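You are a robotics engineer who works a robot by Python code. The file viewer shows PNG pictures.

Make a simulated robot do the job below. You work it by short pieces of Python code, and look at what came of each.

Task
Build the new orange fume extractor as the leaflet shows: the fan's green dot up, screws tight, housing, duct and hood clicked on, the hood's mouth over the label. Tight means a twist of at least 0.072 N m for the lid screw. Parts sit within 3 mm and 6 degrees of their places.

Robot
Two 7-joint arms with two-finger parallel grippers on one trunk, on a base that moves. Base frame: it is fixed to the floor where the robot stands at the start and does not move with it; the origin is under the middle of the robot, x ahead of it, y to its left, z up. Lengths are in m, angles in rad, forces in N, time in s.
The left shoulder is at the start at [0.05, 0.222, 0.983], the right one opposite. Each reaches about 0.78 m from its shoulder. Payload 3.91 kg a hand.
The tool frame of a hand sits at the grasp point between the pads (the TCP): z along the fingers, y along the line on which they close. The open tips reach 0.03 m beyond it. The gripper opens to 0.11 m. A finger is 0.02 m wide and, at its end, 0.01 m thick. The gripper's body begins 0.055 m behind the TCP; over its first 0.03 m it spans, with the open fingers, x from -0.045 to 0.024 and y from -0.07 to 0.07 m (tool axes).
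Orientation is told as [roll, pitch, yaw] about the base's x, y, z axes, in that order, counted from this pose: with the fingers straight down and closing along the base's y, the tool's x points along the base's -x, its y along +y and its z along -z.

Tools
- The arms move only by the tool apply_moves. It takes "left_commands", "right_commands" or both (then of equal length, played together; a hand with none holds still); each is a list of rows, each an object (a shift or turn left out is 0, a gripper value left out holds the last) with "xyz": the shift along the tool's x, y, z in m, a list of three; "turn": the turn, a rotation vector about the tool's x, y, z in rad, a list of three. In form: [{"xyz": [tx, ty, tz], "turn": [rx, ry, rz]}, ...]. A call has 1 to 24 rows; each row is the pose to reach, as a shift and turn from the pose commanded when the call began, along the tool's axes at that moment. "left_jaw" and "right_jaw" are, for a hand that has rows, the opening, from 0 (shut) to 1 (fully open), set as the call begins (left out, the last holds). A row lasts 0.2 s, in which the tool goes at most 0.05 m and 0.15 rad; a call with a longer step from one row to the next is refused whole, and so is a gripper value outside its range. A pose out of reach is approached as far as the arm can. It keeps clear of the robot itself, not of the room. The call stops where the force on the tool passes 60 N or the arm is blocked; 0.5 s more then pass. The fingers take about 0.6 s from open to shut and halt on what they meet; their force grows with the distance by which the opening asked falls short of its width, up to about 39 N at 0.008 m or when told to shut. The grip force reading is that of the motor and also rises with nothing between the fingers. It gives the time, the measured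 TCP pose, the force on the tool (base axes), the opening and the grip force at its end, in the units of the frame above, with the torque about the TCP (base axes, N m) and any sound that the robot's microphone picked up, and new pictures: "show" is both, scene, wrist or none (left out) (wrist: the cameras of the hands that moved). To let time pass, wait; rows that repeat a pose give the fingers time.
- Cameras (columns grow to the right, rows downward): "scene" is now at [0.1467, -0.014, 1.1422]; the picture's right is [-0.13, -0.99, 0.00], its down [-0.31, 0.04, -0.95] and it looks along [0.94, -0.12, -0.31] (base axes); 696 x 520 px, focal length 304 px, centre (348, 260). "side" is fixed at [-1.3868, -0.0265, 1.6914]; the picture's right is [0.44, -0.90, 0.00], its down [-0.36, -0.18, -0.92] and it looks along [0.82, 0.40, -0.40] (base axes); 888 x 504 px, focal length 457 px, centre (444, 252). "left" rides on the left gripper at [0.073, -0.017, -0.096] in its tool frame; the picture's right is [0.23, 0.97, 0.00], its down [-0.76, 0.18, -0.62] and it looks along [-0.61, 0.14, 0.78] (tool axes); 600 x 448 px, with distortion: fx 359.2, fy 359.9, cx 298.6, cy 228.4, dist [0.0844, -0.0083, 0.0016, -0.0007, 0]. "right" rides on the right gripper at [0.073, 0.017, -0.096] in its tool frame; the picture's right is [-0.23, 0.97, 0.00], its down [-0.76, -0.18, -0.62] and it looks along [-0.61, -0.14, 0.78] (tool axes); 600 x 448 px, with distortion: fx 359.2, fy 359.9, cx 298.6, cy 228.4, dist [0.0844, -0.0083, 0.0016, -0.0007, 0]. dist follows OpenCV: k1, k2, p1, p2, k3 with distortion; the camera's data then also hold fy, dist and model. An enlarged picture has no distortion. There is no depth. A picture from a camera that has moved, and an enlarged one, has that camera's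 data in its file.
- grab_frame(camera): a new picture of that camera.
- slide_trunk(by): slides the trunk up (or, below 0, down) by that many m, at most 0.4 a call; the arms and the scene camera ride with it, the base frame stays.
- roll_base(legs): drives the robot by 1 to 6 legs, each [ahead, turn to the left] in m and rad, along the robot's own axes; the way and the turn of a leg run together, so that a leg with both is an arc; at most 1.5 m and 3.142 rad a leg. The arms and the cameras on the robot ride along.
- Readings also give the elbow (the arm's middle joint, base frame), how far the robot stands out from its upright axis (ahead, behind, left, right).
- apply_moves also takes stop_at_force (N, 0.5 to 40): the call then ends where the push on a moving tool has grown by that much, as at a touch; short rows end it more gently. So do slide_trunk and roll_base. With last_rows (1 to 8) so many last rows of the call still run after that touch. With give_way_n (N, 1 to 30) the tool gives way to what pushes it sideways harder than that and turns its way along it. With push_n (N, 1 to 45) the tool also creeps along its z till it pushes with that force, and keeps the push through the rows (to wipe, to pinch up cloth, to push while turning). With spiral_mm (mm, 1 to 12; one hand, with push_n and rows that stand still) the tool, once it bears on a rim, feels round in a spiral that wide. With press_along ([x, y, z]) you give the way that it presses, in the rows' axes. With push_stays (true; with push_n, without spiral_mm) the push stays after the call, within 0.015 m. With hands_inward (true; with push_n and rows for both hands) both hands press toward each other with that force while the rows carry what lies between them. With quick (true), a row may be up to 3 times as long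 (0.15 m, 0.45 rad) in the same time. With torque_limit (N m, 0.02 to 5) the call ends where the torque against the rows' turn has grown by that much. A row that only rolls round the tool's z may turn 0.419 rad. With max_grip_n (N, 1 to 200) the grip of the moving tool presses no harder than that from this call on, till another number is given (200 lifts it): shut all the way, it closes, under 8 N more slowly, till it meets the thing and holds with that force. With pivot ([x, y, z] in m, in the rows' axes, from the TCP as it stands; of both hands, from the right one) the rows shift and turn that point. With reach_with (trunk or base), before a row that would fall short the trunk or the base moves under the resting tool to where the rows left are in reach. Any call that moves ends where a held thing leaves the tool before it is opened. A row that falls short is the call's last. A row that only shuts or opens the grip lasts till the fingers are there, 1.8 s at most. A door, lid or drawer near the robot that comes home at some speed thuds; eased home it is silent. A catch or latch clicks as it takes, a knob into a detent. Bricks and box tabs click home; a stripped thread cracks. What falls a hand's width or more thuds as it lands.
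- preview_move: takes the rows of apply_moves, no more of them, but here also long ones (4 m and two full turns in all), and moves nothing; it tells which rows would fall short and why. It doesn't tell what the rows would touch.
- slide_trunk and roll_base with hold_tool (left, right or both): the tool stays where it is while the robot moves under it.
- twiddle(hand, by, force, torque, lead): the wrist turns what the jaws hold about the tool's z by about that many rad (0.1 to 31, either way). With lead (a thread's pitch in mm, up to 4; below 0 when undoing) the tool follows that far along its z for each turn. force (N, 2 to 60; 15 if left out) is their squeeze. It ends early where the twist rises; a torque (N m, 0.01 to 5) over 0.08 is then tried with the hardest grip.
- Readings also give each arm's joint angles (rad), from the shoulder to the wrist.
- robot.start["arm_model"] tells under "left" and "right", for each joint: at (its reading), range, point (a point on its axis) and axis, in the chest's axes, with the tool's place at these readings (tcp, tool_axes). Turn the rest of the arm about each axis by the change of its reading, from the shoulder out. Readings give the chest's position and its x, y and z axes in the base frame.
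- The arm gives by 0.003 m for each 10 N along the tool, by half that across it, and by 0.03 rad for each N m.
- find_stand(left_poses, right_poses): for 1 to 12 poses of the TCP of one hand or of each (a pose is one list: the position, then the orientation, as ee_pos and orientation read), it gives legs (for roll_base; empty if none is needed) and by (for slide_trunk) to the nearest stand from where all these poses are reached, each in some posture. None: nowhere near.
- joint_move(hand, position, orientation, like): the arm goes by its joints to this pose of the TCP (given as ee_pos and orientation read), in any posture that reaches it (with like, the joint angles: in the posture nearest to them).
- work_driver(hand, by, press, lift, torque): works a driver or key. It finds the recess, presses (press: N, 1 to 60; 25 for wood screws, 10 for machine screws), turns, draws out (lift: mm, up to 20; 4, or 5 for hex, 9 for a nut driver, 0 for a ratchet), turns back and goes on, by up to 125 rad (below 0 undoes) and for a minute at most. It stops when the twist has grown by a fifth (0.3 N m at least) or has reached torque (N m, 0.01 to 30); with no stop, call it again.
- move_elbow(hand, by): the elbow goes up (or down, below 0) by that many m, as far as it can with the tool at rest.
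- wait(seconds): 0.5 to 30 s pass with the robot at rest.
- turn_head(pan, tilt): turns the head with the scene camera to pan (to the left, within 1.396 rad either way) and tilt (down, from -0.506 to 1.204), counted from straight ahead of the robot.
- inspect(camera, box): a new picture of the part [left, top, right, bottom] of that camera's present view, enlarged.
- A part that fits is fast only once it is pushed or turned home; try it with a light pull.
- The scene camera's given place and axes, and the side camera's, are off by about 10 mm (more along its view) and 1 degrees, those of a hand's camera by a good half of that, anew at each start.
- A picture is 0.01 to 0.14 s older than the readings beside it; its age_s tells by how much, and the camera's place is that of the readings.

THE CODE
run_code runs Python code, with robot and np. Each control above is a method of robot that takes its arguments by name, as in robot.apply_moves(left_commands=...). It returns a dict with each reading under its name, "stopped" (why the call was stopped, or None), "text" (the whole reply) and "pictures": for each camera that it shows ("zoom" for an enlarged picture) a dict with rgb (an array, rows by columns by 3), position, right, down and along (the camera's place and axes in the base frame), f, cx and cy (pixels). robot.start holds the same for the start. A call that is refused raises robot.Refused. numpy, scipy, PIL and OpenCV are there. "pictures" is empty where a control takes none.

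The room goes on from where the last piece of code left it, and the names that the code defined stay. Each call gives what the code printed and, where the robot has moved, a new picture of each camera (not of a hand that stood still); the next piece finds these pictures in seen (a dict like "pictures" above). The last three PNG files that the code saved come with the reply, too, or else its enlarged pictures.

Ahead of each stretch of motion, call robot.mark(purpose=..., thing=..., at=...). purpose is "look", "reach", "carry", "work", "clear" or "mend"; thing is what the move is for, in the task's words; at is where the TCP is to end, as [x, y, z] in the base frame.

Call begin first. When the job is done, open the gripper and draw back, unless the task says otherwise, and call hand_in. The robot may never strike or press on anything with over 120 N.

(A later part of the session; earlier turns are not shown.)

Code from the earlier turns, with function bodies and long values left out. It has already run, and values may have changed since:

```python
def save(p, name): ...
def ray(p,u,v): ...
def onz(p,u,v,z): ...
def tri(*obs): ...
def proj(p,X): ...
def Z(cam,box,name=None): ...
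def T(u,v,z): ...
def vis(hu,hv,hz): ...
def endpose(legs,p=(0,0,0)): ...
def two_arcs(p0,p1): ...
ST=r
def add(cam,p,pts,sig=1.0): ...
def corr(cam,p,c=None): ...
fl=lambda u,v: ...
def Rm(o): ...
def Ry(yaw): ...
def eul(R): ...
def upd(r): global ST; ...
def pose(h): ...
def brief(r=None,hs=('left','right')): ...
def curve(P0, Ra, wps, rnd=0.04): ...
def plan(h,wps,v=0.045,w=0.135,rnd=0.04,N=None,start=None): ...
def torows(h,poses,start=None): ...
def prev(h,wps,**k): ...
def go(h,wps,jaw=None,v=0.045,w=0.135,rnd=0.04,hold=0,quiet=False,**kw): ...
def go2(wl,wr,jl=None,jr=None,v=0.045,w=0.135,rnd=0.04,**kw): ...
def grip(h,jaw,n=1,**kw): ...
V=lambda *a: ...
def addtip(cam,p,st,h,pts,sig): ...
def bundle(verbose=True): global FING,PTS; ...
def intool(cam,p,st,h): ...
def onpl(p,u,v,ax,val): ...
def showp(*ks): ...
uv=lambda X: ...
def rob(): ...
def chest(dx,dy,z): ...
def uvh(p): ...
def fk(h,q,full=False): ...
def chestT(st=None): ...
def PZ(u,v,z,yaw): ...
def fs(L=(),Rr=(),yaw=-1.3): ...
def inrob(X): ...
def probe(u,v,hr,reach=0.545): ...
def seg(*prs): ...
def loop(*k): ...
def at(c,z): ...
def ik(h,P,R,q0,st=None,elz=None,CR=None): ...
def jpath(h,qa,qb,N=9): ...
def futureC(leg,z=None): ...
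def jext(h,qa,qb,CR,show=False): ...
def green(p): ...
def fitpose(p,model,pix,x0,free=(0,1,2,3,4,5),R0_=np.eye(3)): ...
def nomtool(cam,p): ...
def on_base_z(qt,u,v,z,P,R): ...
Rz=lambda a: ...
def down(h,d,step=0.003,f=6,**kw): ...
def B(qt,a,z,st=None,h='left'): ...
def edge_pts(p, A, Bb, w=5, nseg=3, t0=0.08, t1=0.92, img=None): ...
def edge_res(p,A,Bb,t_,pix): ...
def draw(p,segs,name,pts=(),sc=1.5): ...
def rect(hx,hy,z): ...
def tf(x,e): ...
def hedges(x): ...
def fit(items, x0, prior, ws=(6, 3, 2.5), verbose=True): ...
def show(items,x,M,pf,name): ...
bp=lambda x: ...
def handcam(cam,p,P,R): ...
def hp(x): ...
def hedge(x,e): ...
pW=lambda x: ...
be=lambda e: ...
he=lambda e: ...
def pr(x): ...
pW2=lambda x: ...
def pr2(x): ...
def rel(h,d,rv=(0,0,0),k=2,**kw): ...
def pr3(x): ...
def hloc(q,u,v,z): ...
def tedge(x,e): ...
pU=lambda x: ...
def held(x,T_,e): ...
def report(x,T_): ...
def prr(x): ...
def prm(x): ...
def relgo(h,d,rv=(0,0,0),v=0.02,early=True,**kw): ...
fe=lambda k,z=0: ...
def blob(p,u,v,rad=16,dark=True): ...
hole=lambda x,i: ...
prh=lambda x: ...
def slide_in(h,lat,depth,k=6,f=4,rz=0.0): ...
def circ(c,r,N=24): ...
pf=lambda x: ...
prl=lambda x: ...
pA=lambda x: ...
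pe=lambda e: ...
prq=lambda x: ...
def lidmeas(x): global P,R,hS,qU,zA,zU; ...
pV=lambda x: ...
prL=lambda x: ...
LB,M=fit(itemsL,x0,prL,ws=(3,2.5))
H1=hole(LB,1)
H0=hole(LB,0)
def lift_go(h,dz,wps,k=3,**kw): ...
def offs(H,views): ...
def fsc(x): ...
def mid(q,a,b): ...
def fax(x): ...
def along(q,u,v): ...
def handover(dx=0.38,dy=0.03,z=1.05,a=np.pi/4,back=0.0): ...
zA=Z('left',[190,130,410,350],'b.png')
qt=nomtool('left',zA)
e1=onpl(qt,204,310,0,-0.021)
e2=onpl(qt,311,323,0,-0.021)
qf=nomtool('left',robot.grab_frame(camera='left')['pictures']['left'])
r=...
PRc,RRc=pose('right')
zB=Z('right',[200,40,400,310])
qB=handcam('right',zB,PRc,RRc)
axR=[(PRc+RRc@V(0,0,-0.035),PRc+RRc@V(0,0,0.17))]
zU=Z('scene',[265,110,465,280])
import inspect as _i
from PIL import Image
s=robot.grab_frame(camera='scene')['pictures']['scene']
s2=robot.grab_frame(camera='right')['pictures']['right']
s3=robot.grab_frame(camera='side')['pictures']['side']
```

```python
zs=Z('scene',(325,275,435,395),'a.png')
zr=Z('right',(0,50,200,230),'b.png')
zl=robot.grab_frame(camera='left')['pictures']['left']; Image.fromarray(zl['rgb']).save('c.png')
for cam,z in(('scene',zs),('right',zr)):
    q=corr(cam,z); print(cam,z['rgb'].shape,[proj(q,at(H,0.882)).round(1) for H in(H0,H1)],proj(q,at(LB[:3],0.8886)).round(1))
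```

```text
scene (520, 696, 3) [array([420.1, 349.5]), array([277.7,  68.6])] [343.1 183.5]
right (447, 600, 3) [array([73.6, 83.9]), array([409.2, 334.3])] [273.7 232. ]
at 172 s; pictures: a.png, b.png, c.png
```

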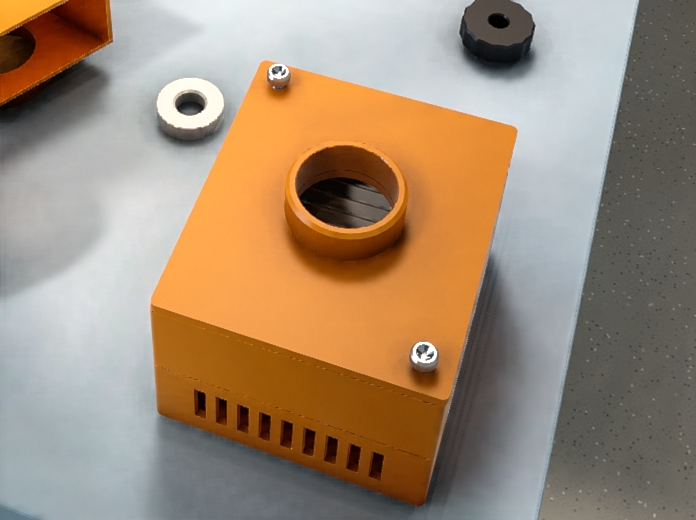

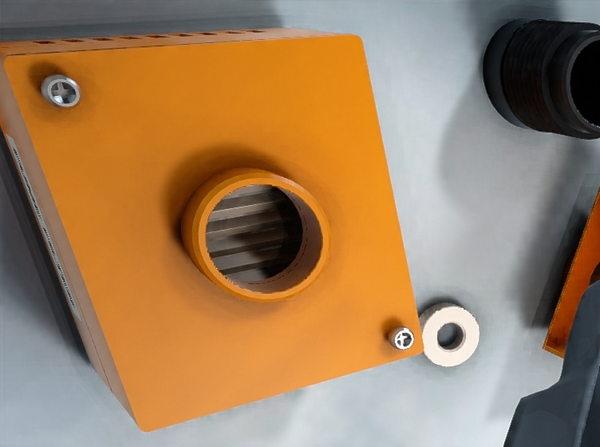

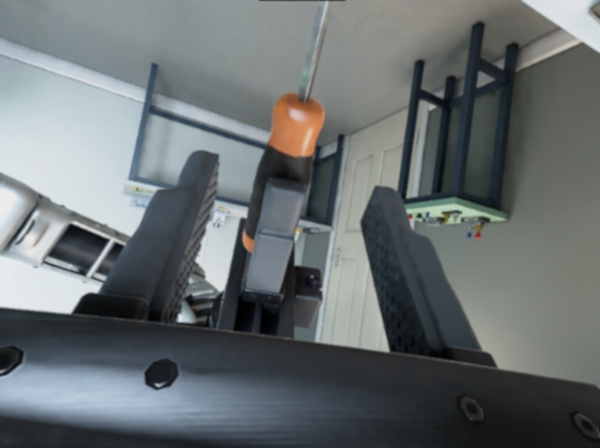

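```python
qs=corr('scene',zs); qr=corr('right',zr)
for nm,a,b,z in(('H0',(425,351.5),(64,92.5),0.882),('H1',(279,71),(403.5,340),0.882),('collar',(346.5,186),(265,238.5),0.8886)):
    print(nm,onz(qs,*a,z).round(4),onz(qr,*b,z).round(4),tri((qs,*a),(qr,*b)))
COL=V(0.7378,0.3495,0.8746)
dg=(H0-H1); dg=dg/np.linalg.norm(dg); bk=V(dg[1],-dg[0],0)  # horizontal, from collar to hand
print(dg,bk,np.arctan2(bk[1],bk[0]))
tl=np.radians(55)
zt=-bk*np.sin(tl)-V(0,0,1)*np.cos(tl); xt=bk*np.cos(tl)-V(0,0,1)*np.sin(tl); yt=np.cross(zt,xt)
RS=np.array([xt,yt,zt]).T
PS=COL-bk*0.008+V(0,0,0.012)-zt*0.03
print(PS,eul(RS))
PL,RL=pose('left');PR,RR=pose('right')
RD=Ry(-1.484)
wr=[(V(0.722,0.392,1.105),RD),(at(H0,0.882+0.169+0.014),RD)]
wl=[(V(0.865,0.40,1.10),RL),(PS-zt*0.075+V(0,0,0.03),RS),(PS-zt*0.035,RS)]
N=max(len(plan('left',wl)),len(plan('right',wr))); print(N,len(plan('left',wl)),len(plan('right',wr)))
pl=plan('left',wl,N=N); pr=plan('right',wr,N=N)
def boxpts(lo,hi,k=5): return np.array([[x,y,z] for x in np.linspace(lo[0],hi[0],k) for y in np.linspace(lo[1],hi[1],k) for z in np.linspace(lo[2],hi[2],k)])
def handpts(w,cy):
    return np.vstack([boxpts((-.01,w/2,-.055),(.01,w/2+.016,.03)),boxpts((-.01,-w/2-.016,-.055),(.01,-w/2,.03)),boxpts((-.045,-.07,-.13),(.024,.07,-.055),8),boxpts((.05,cy-.025,-.12),(.098,cy+.025,-.075))])
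from scipy.spatial.distance import cdist
drv=np.vstack([boxpts((-.003,-.003,.07),(.003,.003,.169),8),boxpts((-.015,-.015,-.03),(.015,.015,.08),8)])
A=handpts(0.06,-0.017);B=np.vstack([handpts(0.03,0.017),drv])
print([round(float(cdist(A@a[1].T+a[0],B@b[1].T+b[0]).min()),3) for a,b in zip(pl,pr)])
r=robot.preview_move(left_commands=torows('left',pl),right_commands=torows('right',pr)); print(r['text'])
ql,e=ik('left',PS,RS,ST['left_joint angles']); print(ql.round(2),e); C,RC=chestT(); print([uv(C+RC@x) for x in fk('left',ql,True)[2][[3,5]]])
for H in (H0,H1):
    qr_,e=ik('right',at(H,1.05),RD,ST['right_joint angles']); print(qr_.round(2),e)
    print(min(float(cdist(handpts(0.042,-0.017)@RS.T+PS,B@Ry(y).T+at(H,1.044)).min()) for y in np.linspace(0,6.28,24)))
```

```text
H0 [0.7084 0.4044 0.882 ] [0.7066 0.4026 0.882 ] (array([0.7076, 0.4019, 0.8775]), [0.0005, 0.0005])
H1 [0.7666 0.2941 0.882 ] [0.7643 0.2919 0.882 ] (array([0.7666, 0.2888, 0.8757]), [0.0005, 0.0005])
collar [0.7373 0.3493 0.8886] [0.7352 0.3476 0.8886] (array([0.7367, 0.3458, 0.8836]), [0.0006, 0.0006])
[-0.4586  0.8887  0.    ] [0.8887 0.4586 0.    ] 0.4763985813249859
[0.7525 0.3571 0.9038] [ 0.     -0.9599 -2.6652]
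8 8 8
[0.04, 0.049, 0.044, 0.039, 0.027, 0.021, 0.02, 0.018]
every row is in reach
[ 0.8   0.72 -1.17  2.11  0.94 -0.76  0.09] 8.391825914684379e-05
[(0.98, 0.816, 0.98), (0.763, 0.628, 1.013)]
[ 2.11  0.41 -1.79  1.96 -1.11  1.4  -1.7 ] 1.5504058530738293e-05
0.01722039292549014
[ 1.99  0.15 -1.82  1.36 -1.13  1.49 -2.01] 3.8123784867692466e-05
0.016744176299805628
at 172 s; pictures: scene, side
```

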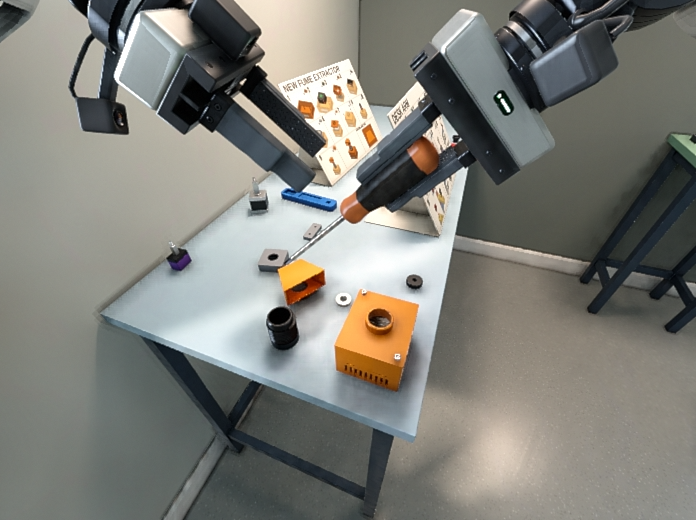

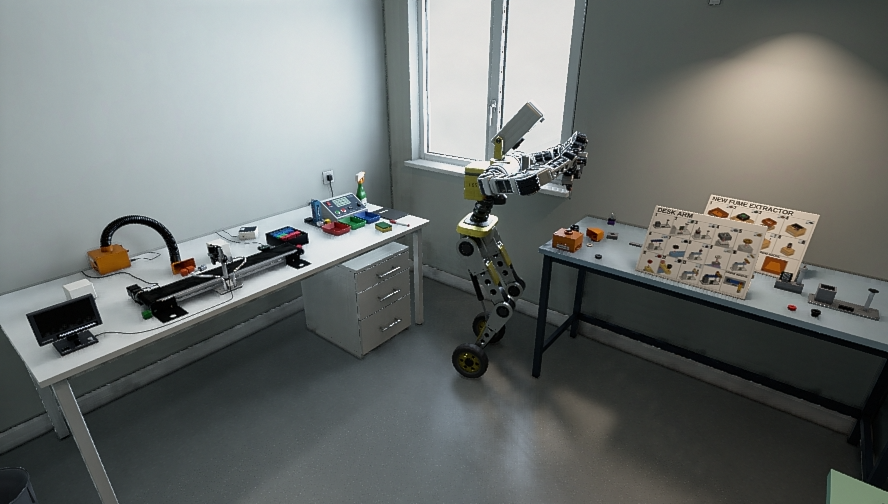

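```python
H0=V(0.7080,0.4038,0.8746);H1=V(0.7660,0.2934,0.8746);COL=V(0.7368,0.3488,0.8746)
PS=COL-bk*0.008+V(0,0,0.012)-zt*0.03
wr=[(V(0.718,0.396,1.105),RD),(at(H0,0.882+0.169+0.016),RD)]
wl=[(V(0.865,0.40,1.10),RL),(PS-zt*0.075+V(0,0,0.03),RS),(PS-zt*0.035,RS)]
robot.mark(purpose='reach',thing='lid screw, with the screwdriver; left hand steadies the lid',at=[float(a) for a in wr[-1][0]])
r=go2(wl,wr,jl=0.5,v=0.038,w=0.12)
zs=Z('scene',(325,275,435,395),'a.png')
zr=Z('right',(240,30,360,120),'b.png')
zl=robot.grab_frame(camera='left')['pictures']['left']; save(zl,'c.png')
```

```text
t 174.5 stopped None ["left joints allow a turn about the tool's z of: [5.411, -3.491]", "right joints allow a turn about the tool's z of: [5.411, -1.396]", 'stops so far: 1']
  left [0.7766, 0.3719, 0.9222] [0.002, -0.961, -2.67] F [-0.6, 0.8, 0.1] T [0.03, 0.0, 0.01] w 0.0556 g 0.0 
     q [1.049, 0.871, -1.407, 2.206, 0.974, -0.625, 0.227] el [1.1792, 0.5595, 1.0382]
  right [0.7063, 0.404, 1.0676] [0.0, -0.004, -1.486] F [0.6, 0.5, -0.5] T [0.0, -0.03, 0.01] w 0.0287 g 38.9 
     q [2.143, 0.424, -1.775, 1.941, -1.07, 1.436, -1.721] el [0.4215, 0.4384, 1.2897]
at 174 s; pictures: scene, right, left, side, a.png, b.png, c.png
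```

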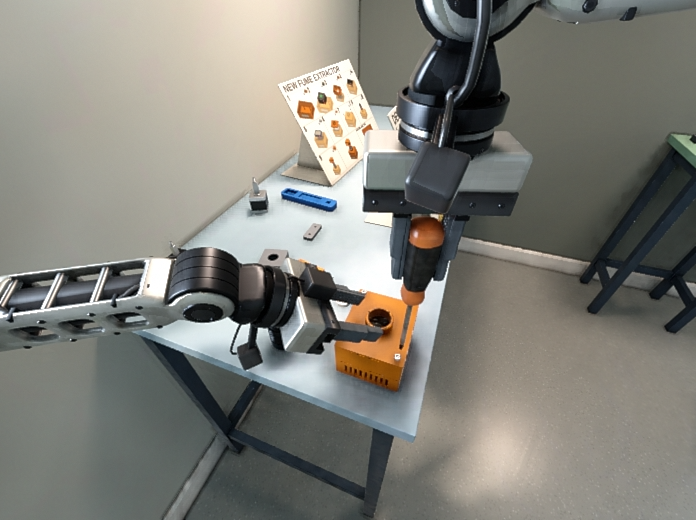

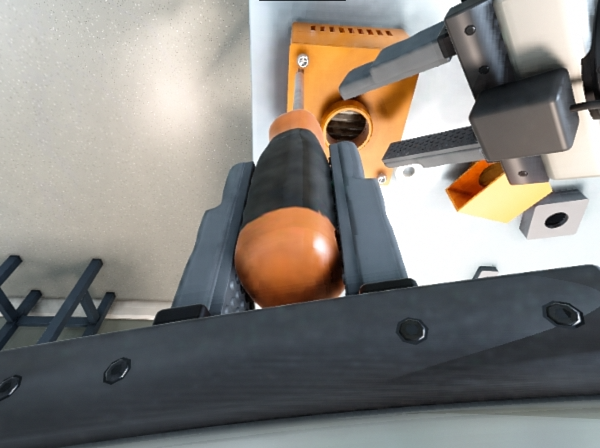

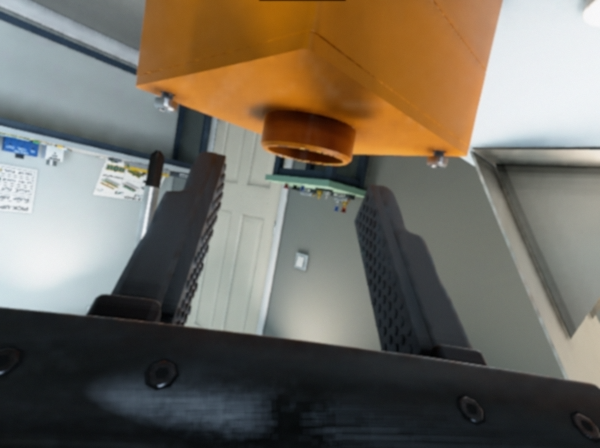

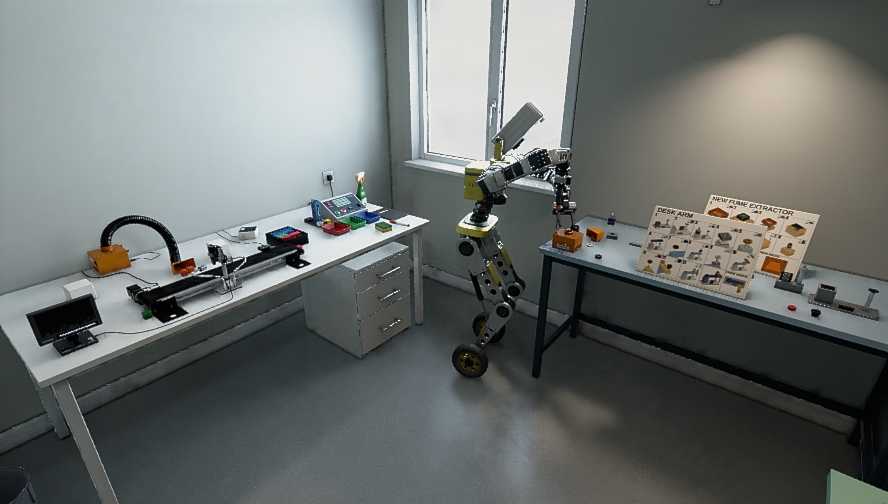

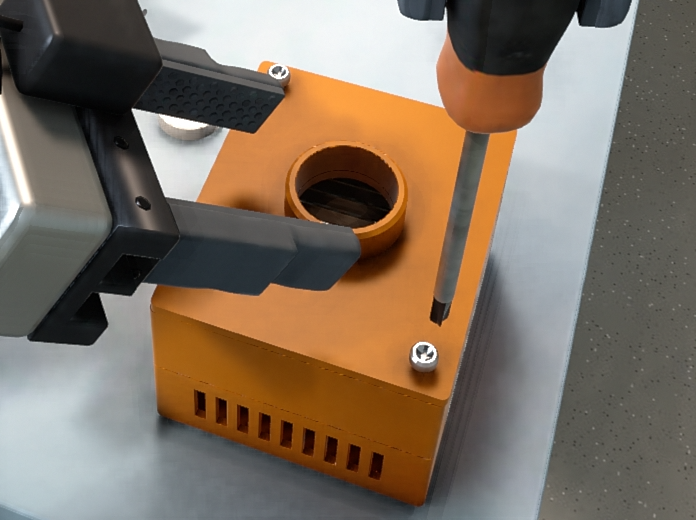

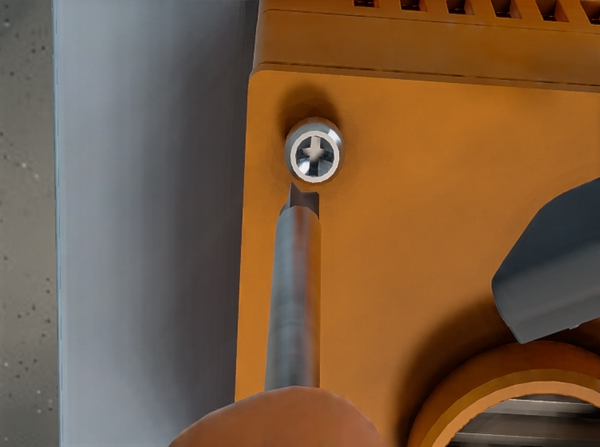

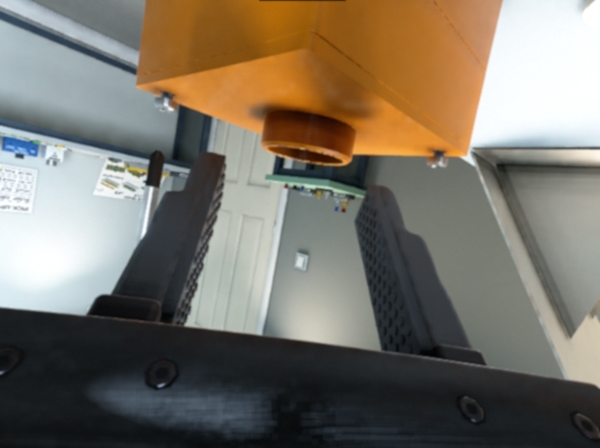

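```python
zs2=Z('scene',(375,325,425,375),'a.png')
zl2=Z('left',(110,80,230,190),'b.png')
zr2=Z('right',(272,42,332,92),'c.png')
ql_=corr('left',zl)
PLn,RLn=pose('left')
print('collar top centre predicted',proj(ql_,at(COL,0.8886)),'heads',proj(ql_,at(H0,0.880)),proj(ql_,at(H1,0.880)))
print('mid tip',proj(ql_,PLn+RLn@V(0,0,0.03)),proj(ql_,PLn+RLn@V(0.01,0.0278,0.03)),proj(ql_,PLn+RLn@V(0.01,-0.0278,0.03)))
PRn,RRn=pose('right'); tip=PRn+RRn@V(0,0,0.169); print(tip)
for cam,z in(('scene',zs2),('left',zl2),('right',zr2)):
    q=corr(cam,z); print(cam,proj(q,tip).round(1),proj(q,at(H0,0.882)).round(1))
```

```text
collar top centre predicted [299.3237 157.9862] heads [163.7027 109.0981] [428.5237 165.2195]
mid tip [293.537  190.7224] [366.0053 183.0392] [227.8692 155.2504]
[0.7064 0.4033 0.8986]
scene [353.5 248.4] [326.9 320.2]
left [246.9 292.8] [270.6 138.2]
right [298.3 220.1] [319.6 147.6]
at 174 s; pictures: a.png, b.png, c.png
```

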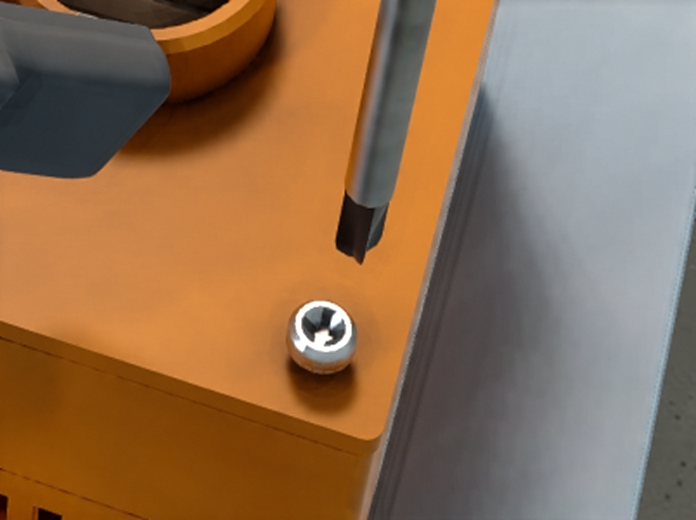

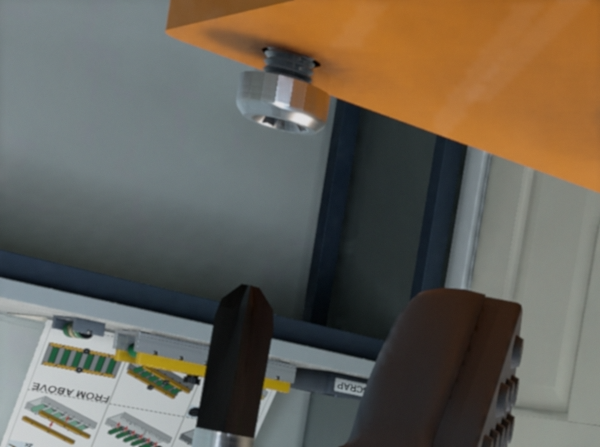

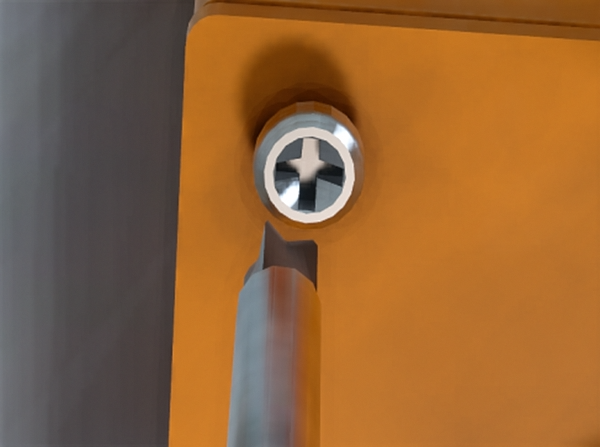

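```python
d=offs(at(H0,0.882),[(corr('scene',zs2),(357,256),(323,324),4),(corr('left',zl2),(249,287),(282,124),2),(corr('right',zr2),(284,238),(309,176),6)])
# collar relative to left hand
X=tri((ql_,306.5,155),(corr('scene',zs),346.5,186)); print(X)
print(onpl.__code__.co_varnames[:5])
o,dd=ray(ql_,306.5,155) if len(ray(ql_,306.5,155))==2 else (ql_['position'],ray(ql_,306.5,155))
s=((COL-o)@bk)/(dd@bk); Xc=o+s*dd; print('collar top by left cam',Xc,(Xc-COL)@dg, 'in tool',RLn.T@(Xc-PLn))
zl3=Z('left',(180,90,420,230),'a.png'); q3=corr('left',zl3)
print(proj(q3,at(COL,0.8886)),proj(q3,PLn+RLn@V(0.01,0.0278,0.03)),proj(q3,PLn+RLn@V(0.01,-0.0278,0.03)))
```

```text
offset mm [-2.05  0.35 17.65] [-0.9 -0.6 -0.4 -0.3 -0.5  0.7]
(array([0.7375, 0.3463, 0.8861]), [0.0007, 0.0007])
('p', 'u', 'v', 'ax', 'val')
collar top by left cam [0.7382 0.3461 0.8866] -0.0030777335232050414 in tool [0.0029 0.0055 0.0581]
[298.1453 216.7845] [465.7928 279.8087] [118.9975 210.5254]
at 174 s; pictures: a.png
```

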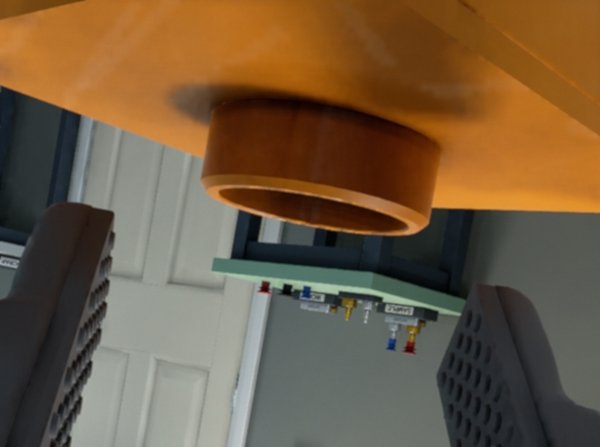

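```python
PLn,RLn=pose('left');PRn,RRn=pose('right')
Xl=V(Xc[0],Xc[1],0.8726)
PSt=Xl-bk*0.008+V(0,0,0.0118)-zt*0.03
dl=PSt-PLn; lat=(dl@dg)*dg; print(dl,lat)
dr=V(0.0019,-0.0003,-0.0115)
k=5
fl=[0.15,0.4,0.65,0.88,1.0]; fa=[0.8,1,1,1,1]
rowsL=[dict(xyz=[float(a) for a in RLn.T@(lat*fa[i]+(dl-lat)*fl[i])]) for i in range(k)]
rowsR=[dict(xyz=[float(a) for a in RRn.T@V(dr[0]*fa[i],dr[1]*fa[i],dr[2]*fl[i])]) for i in range(k)]
robot.mark(purpose='reach',thing='lid collar (to steady) and lid screw',at=[float(a) for a in PSt])
r=upd(robot.apply_moves(left_commands=rowsL,right_commands=rowsR,stop_at_force=6)); brief(r)
zl3=Z('left',(180,110,420,290),'a.png'); zs=Z('scene',(325,275,435,395),'b.png')
```

```text
[-0.0237 -0.0182 -0.0206] [ 0.0025 -0.0048 -0.    ]
t 176.5 stopped None ["left joints allow a turn about the tool's z of: [5.411, -3.665]", "right joints allow a turn about the tool's z of: [5.411, -1.396]", 'stops so far: 1']
  left [0.7533, 0.3518, 0.9015] [0.004, -0.96, -2.668] F [-1.5, -0.3, 0.9] T [0.0, 0.0, 0.01] w 0.0556 g 0.1 
     q [1.021, 0.757, -1.419, 2.089, 0.929, -0.614, 0.223] el [1.1569, 0.5391, 1.021]
  right [0.709, 0.4029, 1.0569] [0.0, -0.002, -1.486] F [-0.3, -0.4, 0.2] T [0.02, -0.05, 0.01] w 0.0287 g 38.6 
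     q [2.122, 0.417, -1.789, 1.95, -1.096, 1.414, -1.71] el [0.4218, 0.438, 1.2812]
at 176 s; pictures: scene, right, left, side, a.png, b.png
```

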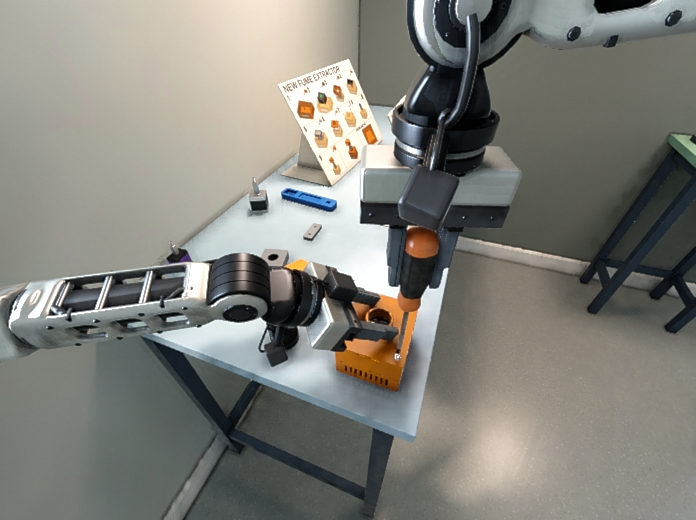

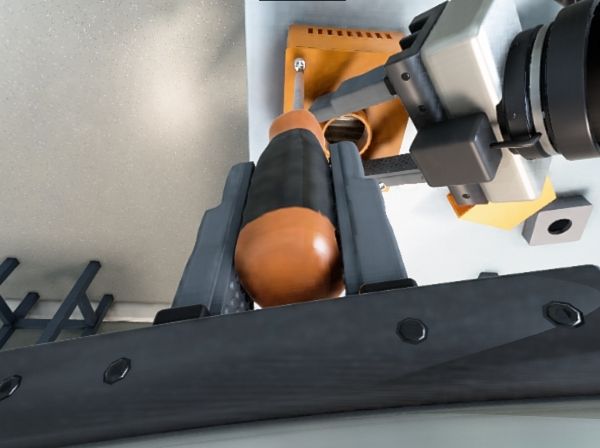

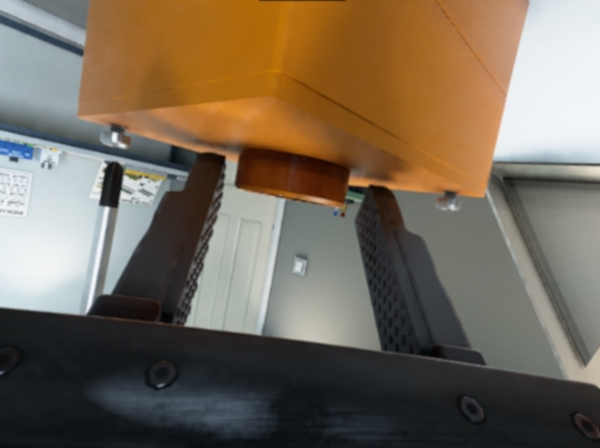

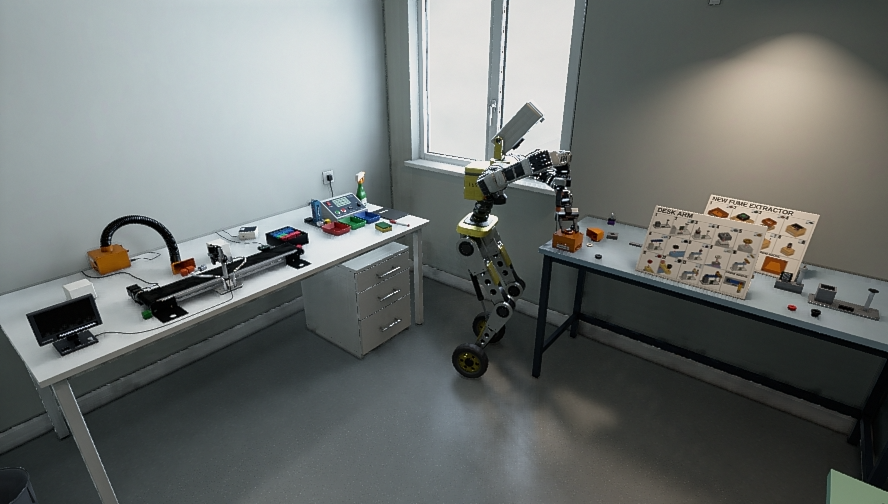

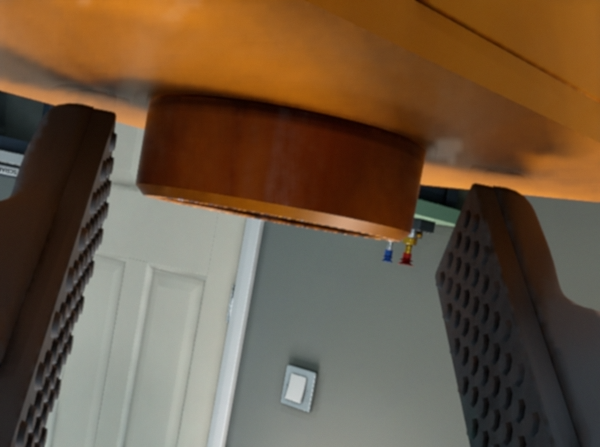

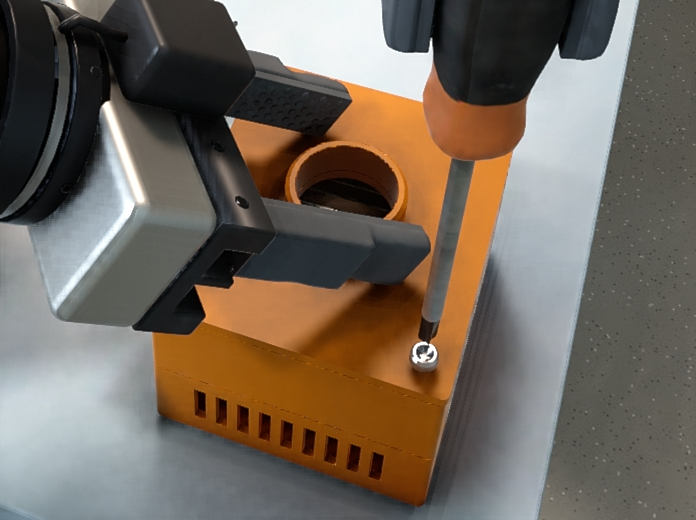

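```python
robot.mark(purpose='work',thing='hold the lid by its collar',at=[float(a) for a in pose('left')[0]])
r=upd(robot.apply_moves(left_commands=[dict(xyz=[0,-0.0006,0])]*5,left_jaw=0.0,max_grip_n=20)); brief(r)
zs2=Z('scene',(375,325,425,375),'a.png')
zl2=Z('left',(60,100,180,210),'b.png')
zr2=Z('right',(272,42,332,92),'c.png')
```

```text
t 178.2 stopped None ["left joints allow a turn about the tool's z of: [5.411, -3.665]", 'stops so far: 1']
  left [0.7528, 0.352, 0.9012] [0.004, -0.96, -2.668] F [0.7, 0.7, 0.7] T [-0.04, -0.01, 0.0] w 0.0411 g 17.8 
     q [1.018, 0.757, -1.417, 2.094, 0.923, -0.616, 0.227] el [1.1567, 0.5384, 1.0214]
  right [0.7089, 0.4029, 1.057] [0.0, -0.002, -1.486] F [-0.2, 0.3, 0.2] T [0.01, 0.01, -0.02] w 0.0287 g 38.5 
     q [2.122, 0.417, -1.789, 1.948, -1.096, 1.415, -1.71] el [0.4218, 0.438, 1.2812]
at 178 s; pictures: scene, left, side, a.png, b.png, c.png
```

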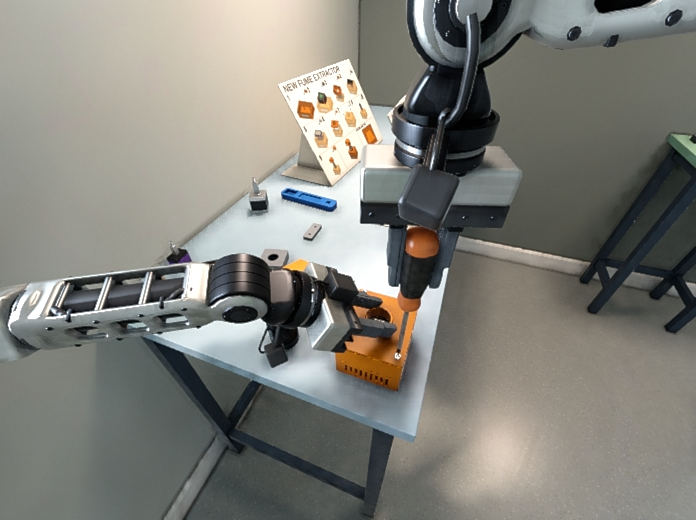

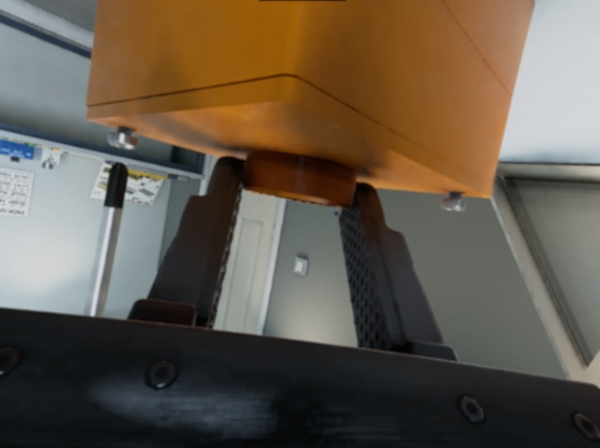

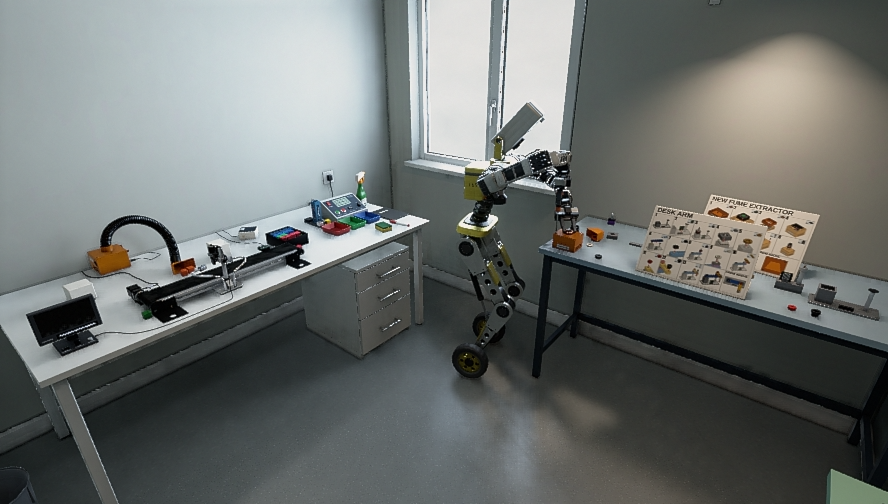

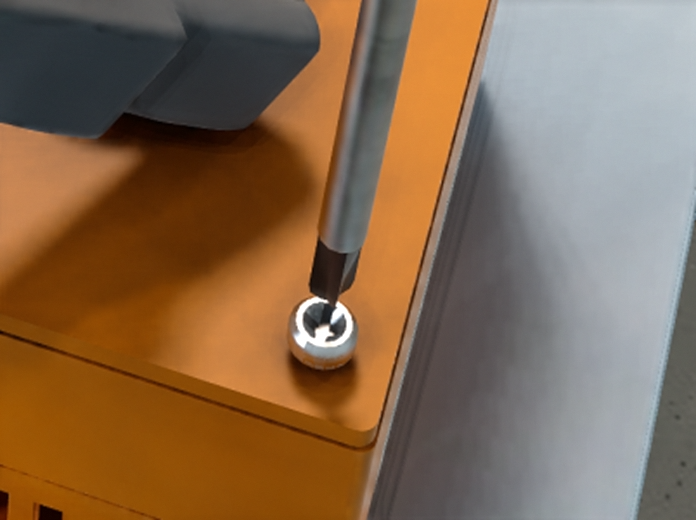

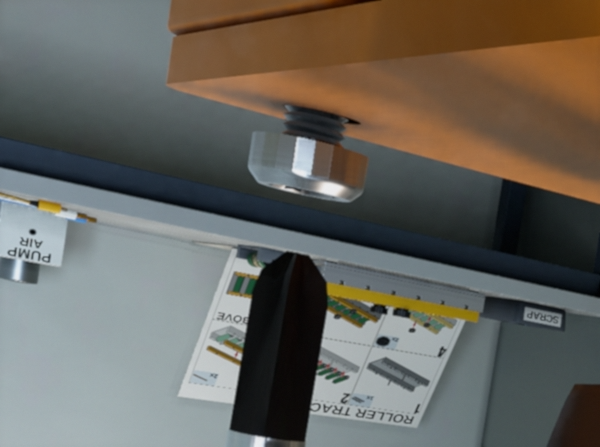

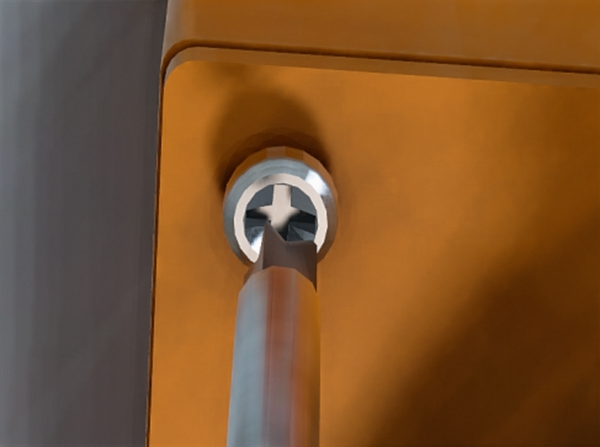

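```python
d=offs(at(H0,0.882),[(corr('scene',zs2),(331,300),(324,319),4),(corr('left',zl2),(297,253),(305,195),2),(corr('right',zr2),(284,238),(280,212),6)])
robot.mark(purpose='work',thing='press the lid down by its collar',at=[float(a) for a in pose('left')[0]-V(0,0,0.002)])
r=rel('left',V(0,0,-0.002),k=2,stop_at_force=10)
zs2=Z('scene',(375,325,425,375),'a.png')
zl2=Z('left',(60,100,180,210),'b.png')
zr2=Z('right',(272,42,332,92),'c.png')
```

```text
offset mm [-0.04 -0.08  5.16] [-0.6 -0.7  0.1 -0.  -0.8 -0.8]
t 178.9 stopped None ["left joints allow a turn about the tool's z of: [5.411, -3.665]", 'stops so far: 1']
  left [0.7528, 0.352, 0.9009] [0.005, -0.963, -2.674] F [0.6, 1.4, 3.8] T [-0.08, -0.01, 0.04] w 0.0411 g 17.2 
     q [1.016, 0.757, -1.419, 2.093, 0.922, -0.613, 0.225] el [1.1567, 0.5384, 1.0214]
at 179 s; pictures: scene, side, a.png, b.png, c.png
```

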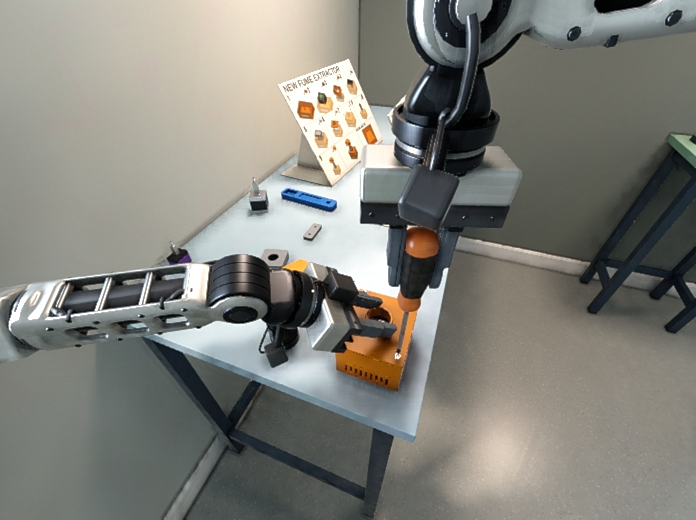

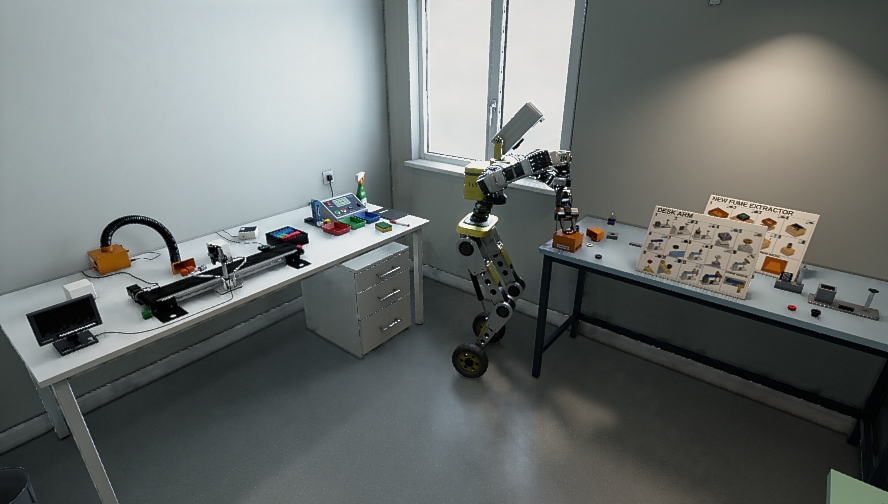

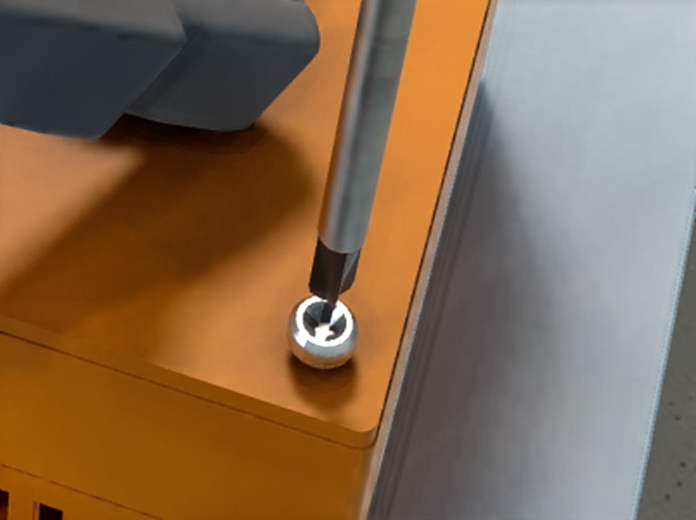

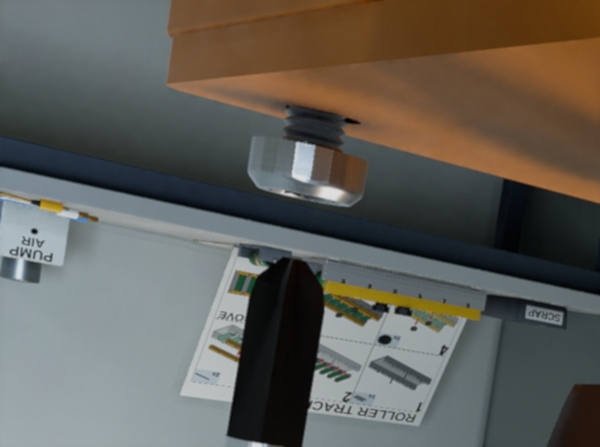

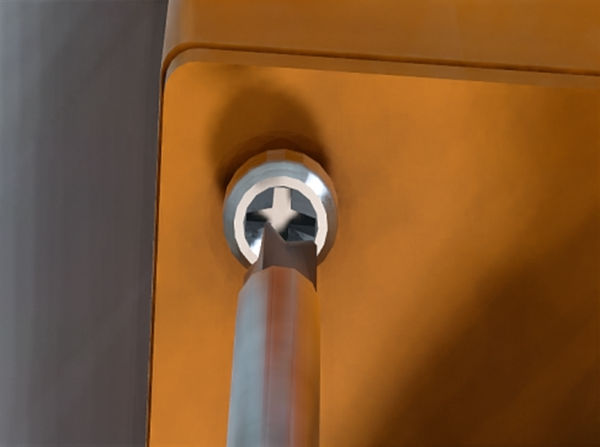

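```python
robot.mark(purpose='work',thing='tighten the near lid screw',at=[0.709,0.403,1.046])
PR0=pose('right')
r=upd(robot.work_driver(hand='right',by=45,press=10,lift=4,torque=0.11)); print(r['text'])
zs2=Z('scene',(375,325,425,375),'a.png')
zl2=Z('left',(60,90,180,200),'b.png')
```

```text
time: 240.0
left_ee_pos: [0.7536, 0.3529, 0.8995]
left_orientation: [-0.001, -0.966, -2.666]
left_ft_force: [0.0, -0.3, 4.3]
left_ft_torque: [0.04, 0.12, 0.01]
left_grip_width: 0.0411
left_grasp_force: 18.2
left_joint angles: [1.014, 0.757, -1.421, 2.089, 0.925, -0.607, 0.223]
left_elbow: [1.1567, 0.5384, 1.0214]
right_ee_pos: [0.7109, 0.4035, 1.0509]
right_orientation: [-0.007, 0.006, 0.128]
right_ft_force: [1.2, 0.1, -1.5]
right_ft_torque: [0.01, 0.01, -0.02]
right_grip_width: 0.0287
right_grasp_force: 38.5
right_joint angles: [2.11, 0.41, -1.792, 1.957, -1.115, 1.407, 2.974]
right_elbow: [0.4272, 0.4355, 1.2776]
trunk travel left (down, up): [-0.384, 0.099]
robot x, y, heading: [0.7245, 0.7525, -1.495]
stands out: [0.44, 0.293, 0.475, 0.383]
chest position: [0.7248, 0.753, 1.1412]
chest axes: [[0.0796, -0.9968, 0.0003], [0.9968, 0.0796, 0.0], [0.0, 0.0003, 1.0]]
head pan, tilt: [0.051, 0.721]
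heard: pop
stops so far: 1
turned: 18.291
at 240 s; pictures: scene, right, side, a.png, b.png
```

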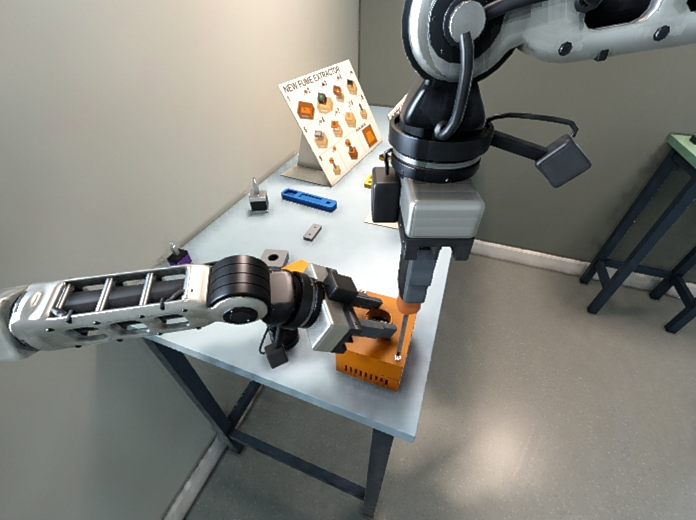

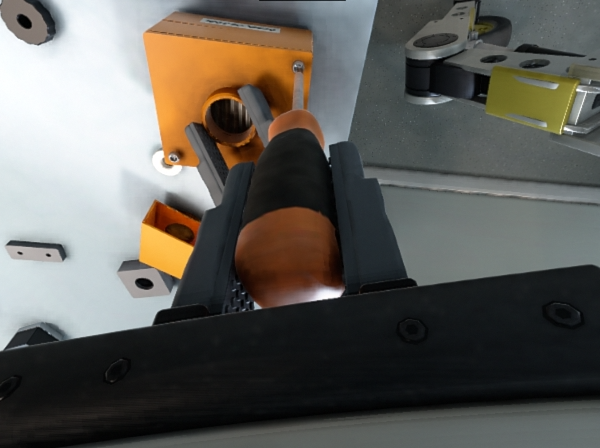

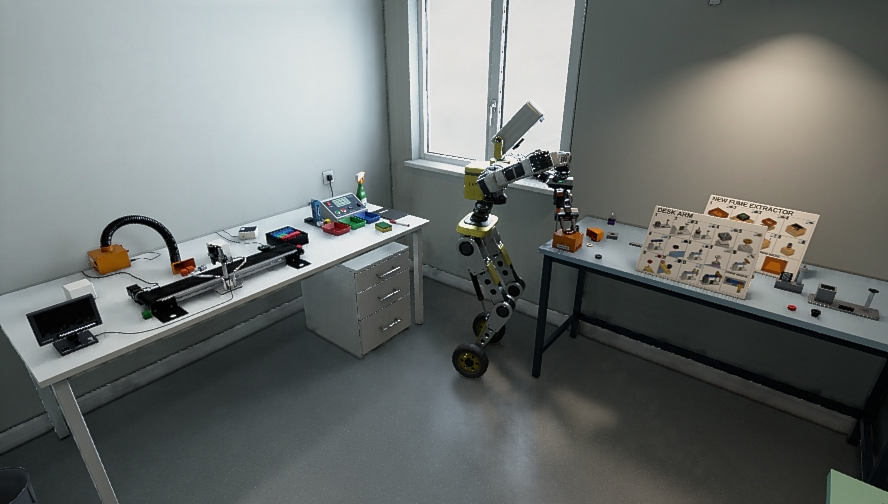

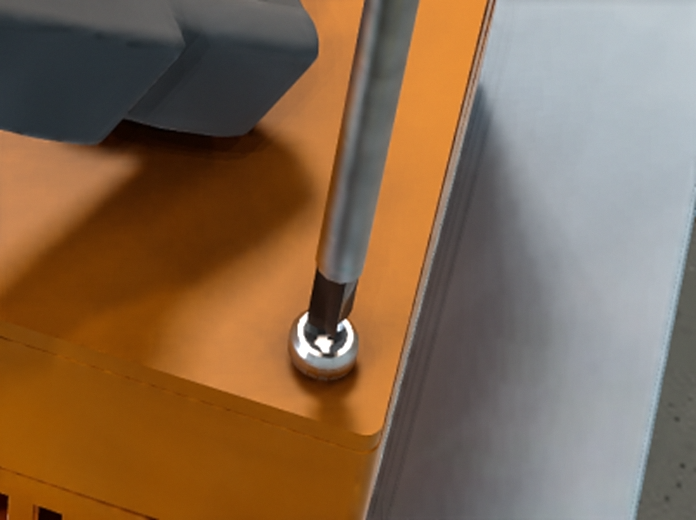

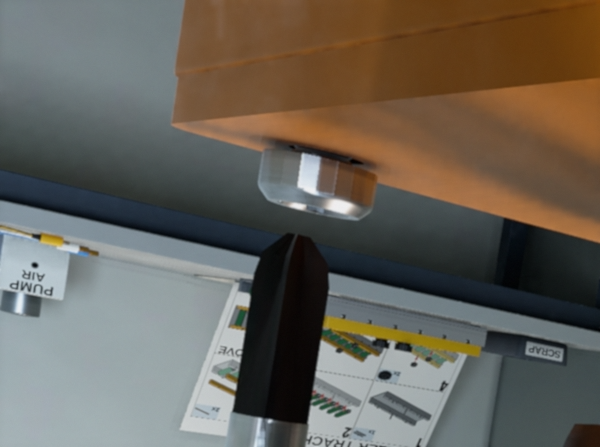

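```python
print({k:v for k,v in r.items() if k not in('text','pictures') and not k.startswith('left') and not k.startswith('right')})
zs=Z('scene',(325,320,425,395),'a.png')
zl2=Z('left',(90,115,150,165),'b.png')
zr=Z('right',(130,0,330,150),'c.png')
```

```text
{'stopped': None, 'time': 240.0, 'trunk travel left (down, up)': [-0.384, 0.099], 'robot x, y, heading': [0.7245, 0.7525, -1.495], 'stands out': [0.44, 0.293, 0.475, 0.383], 'chest position': [0.7248, 0.753, 1.1412], 'chest axes': [[0.0796, -0.9968, 0.0003], [0.9968, 0.0796, 0.0], [0.0, 0.0003, 1.0]], 'head pan, tilt': [0.051, 0.721], 'heard': 'pop', 'stops so far': 1, 'turned': 18.291}
at 240 s; pictures: a.png, b.png, c.png
```

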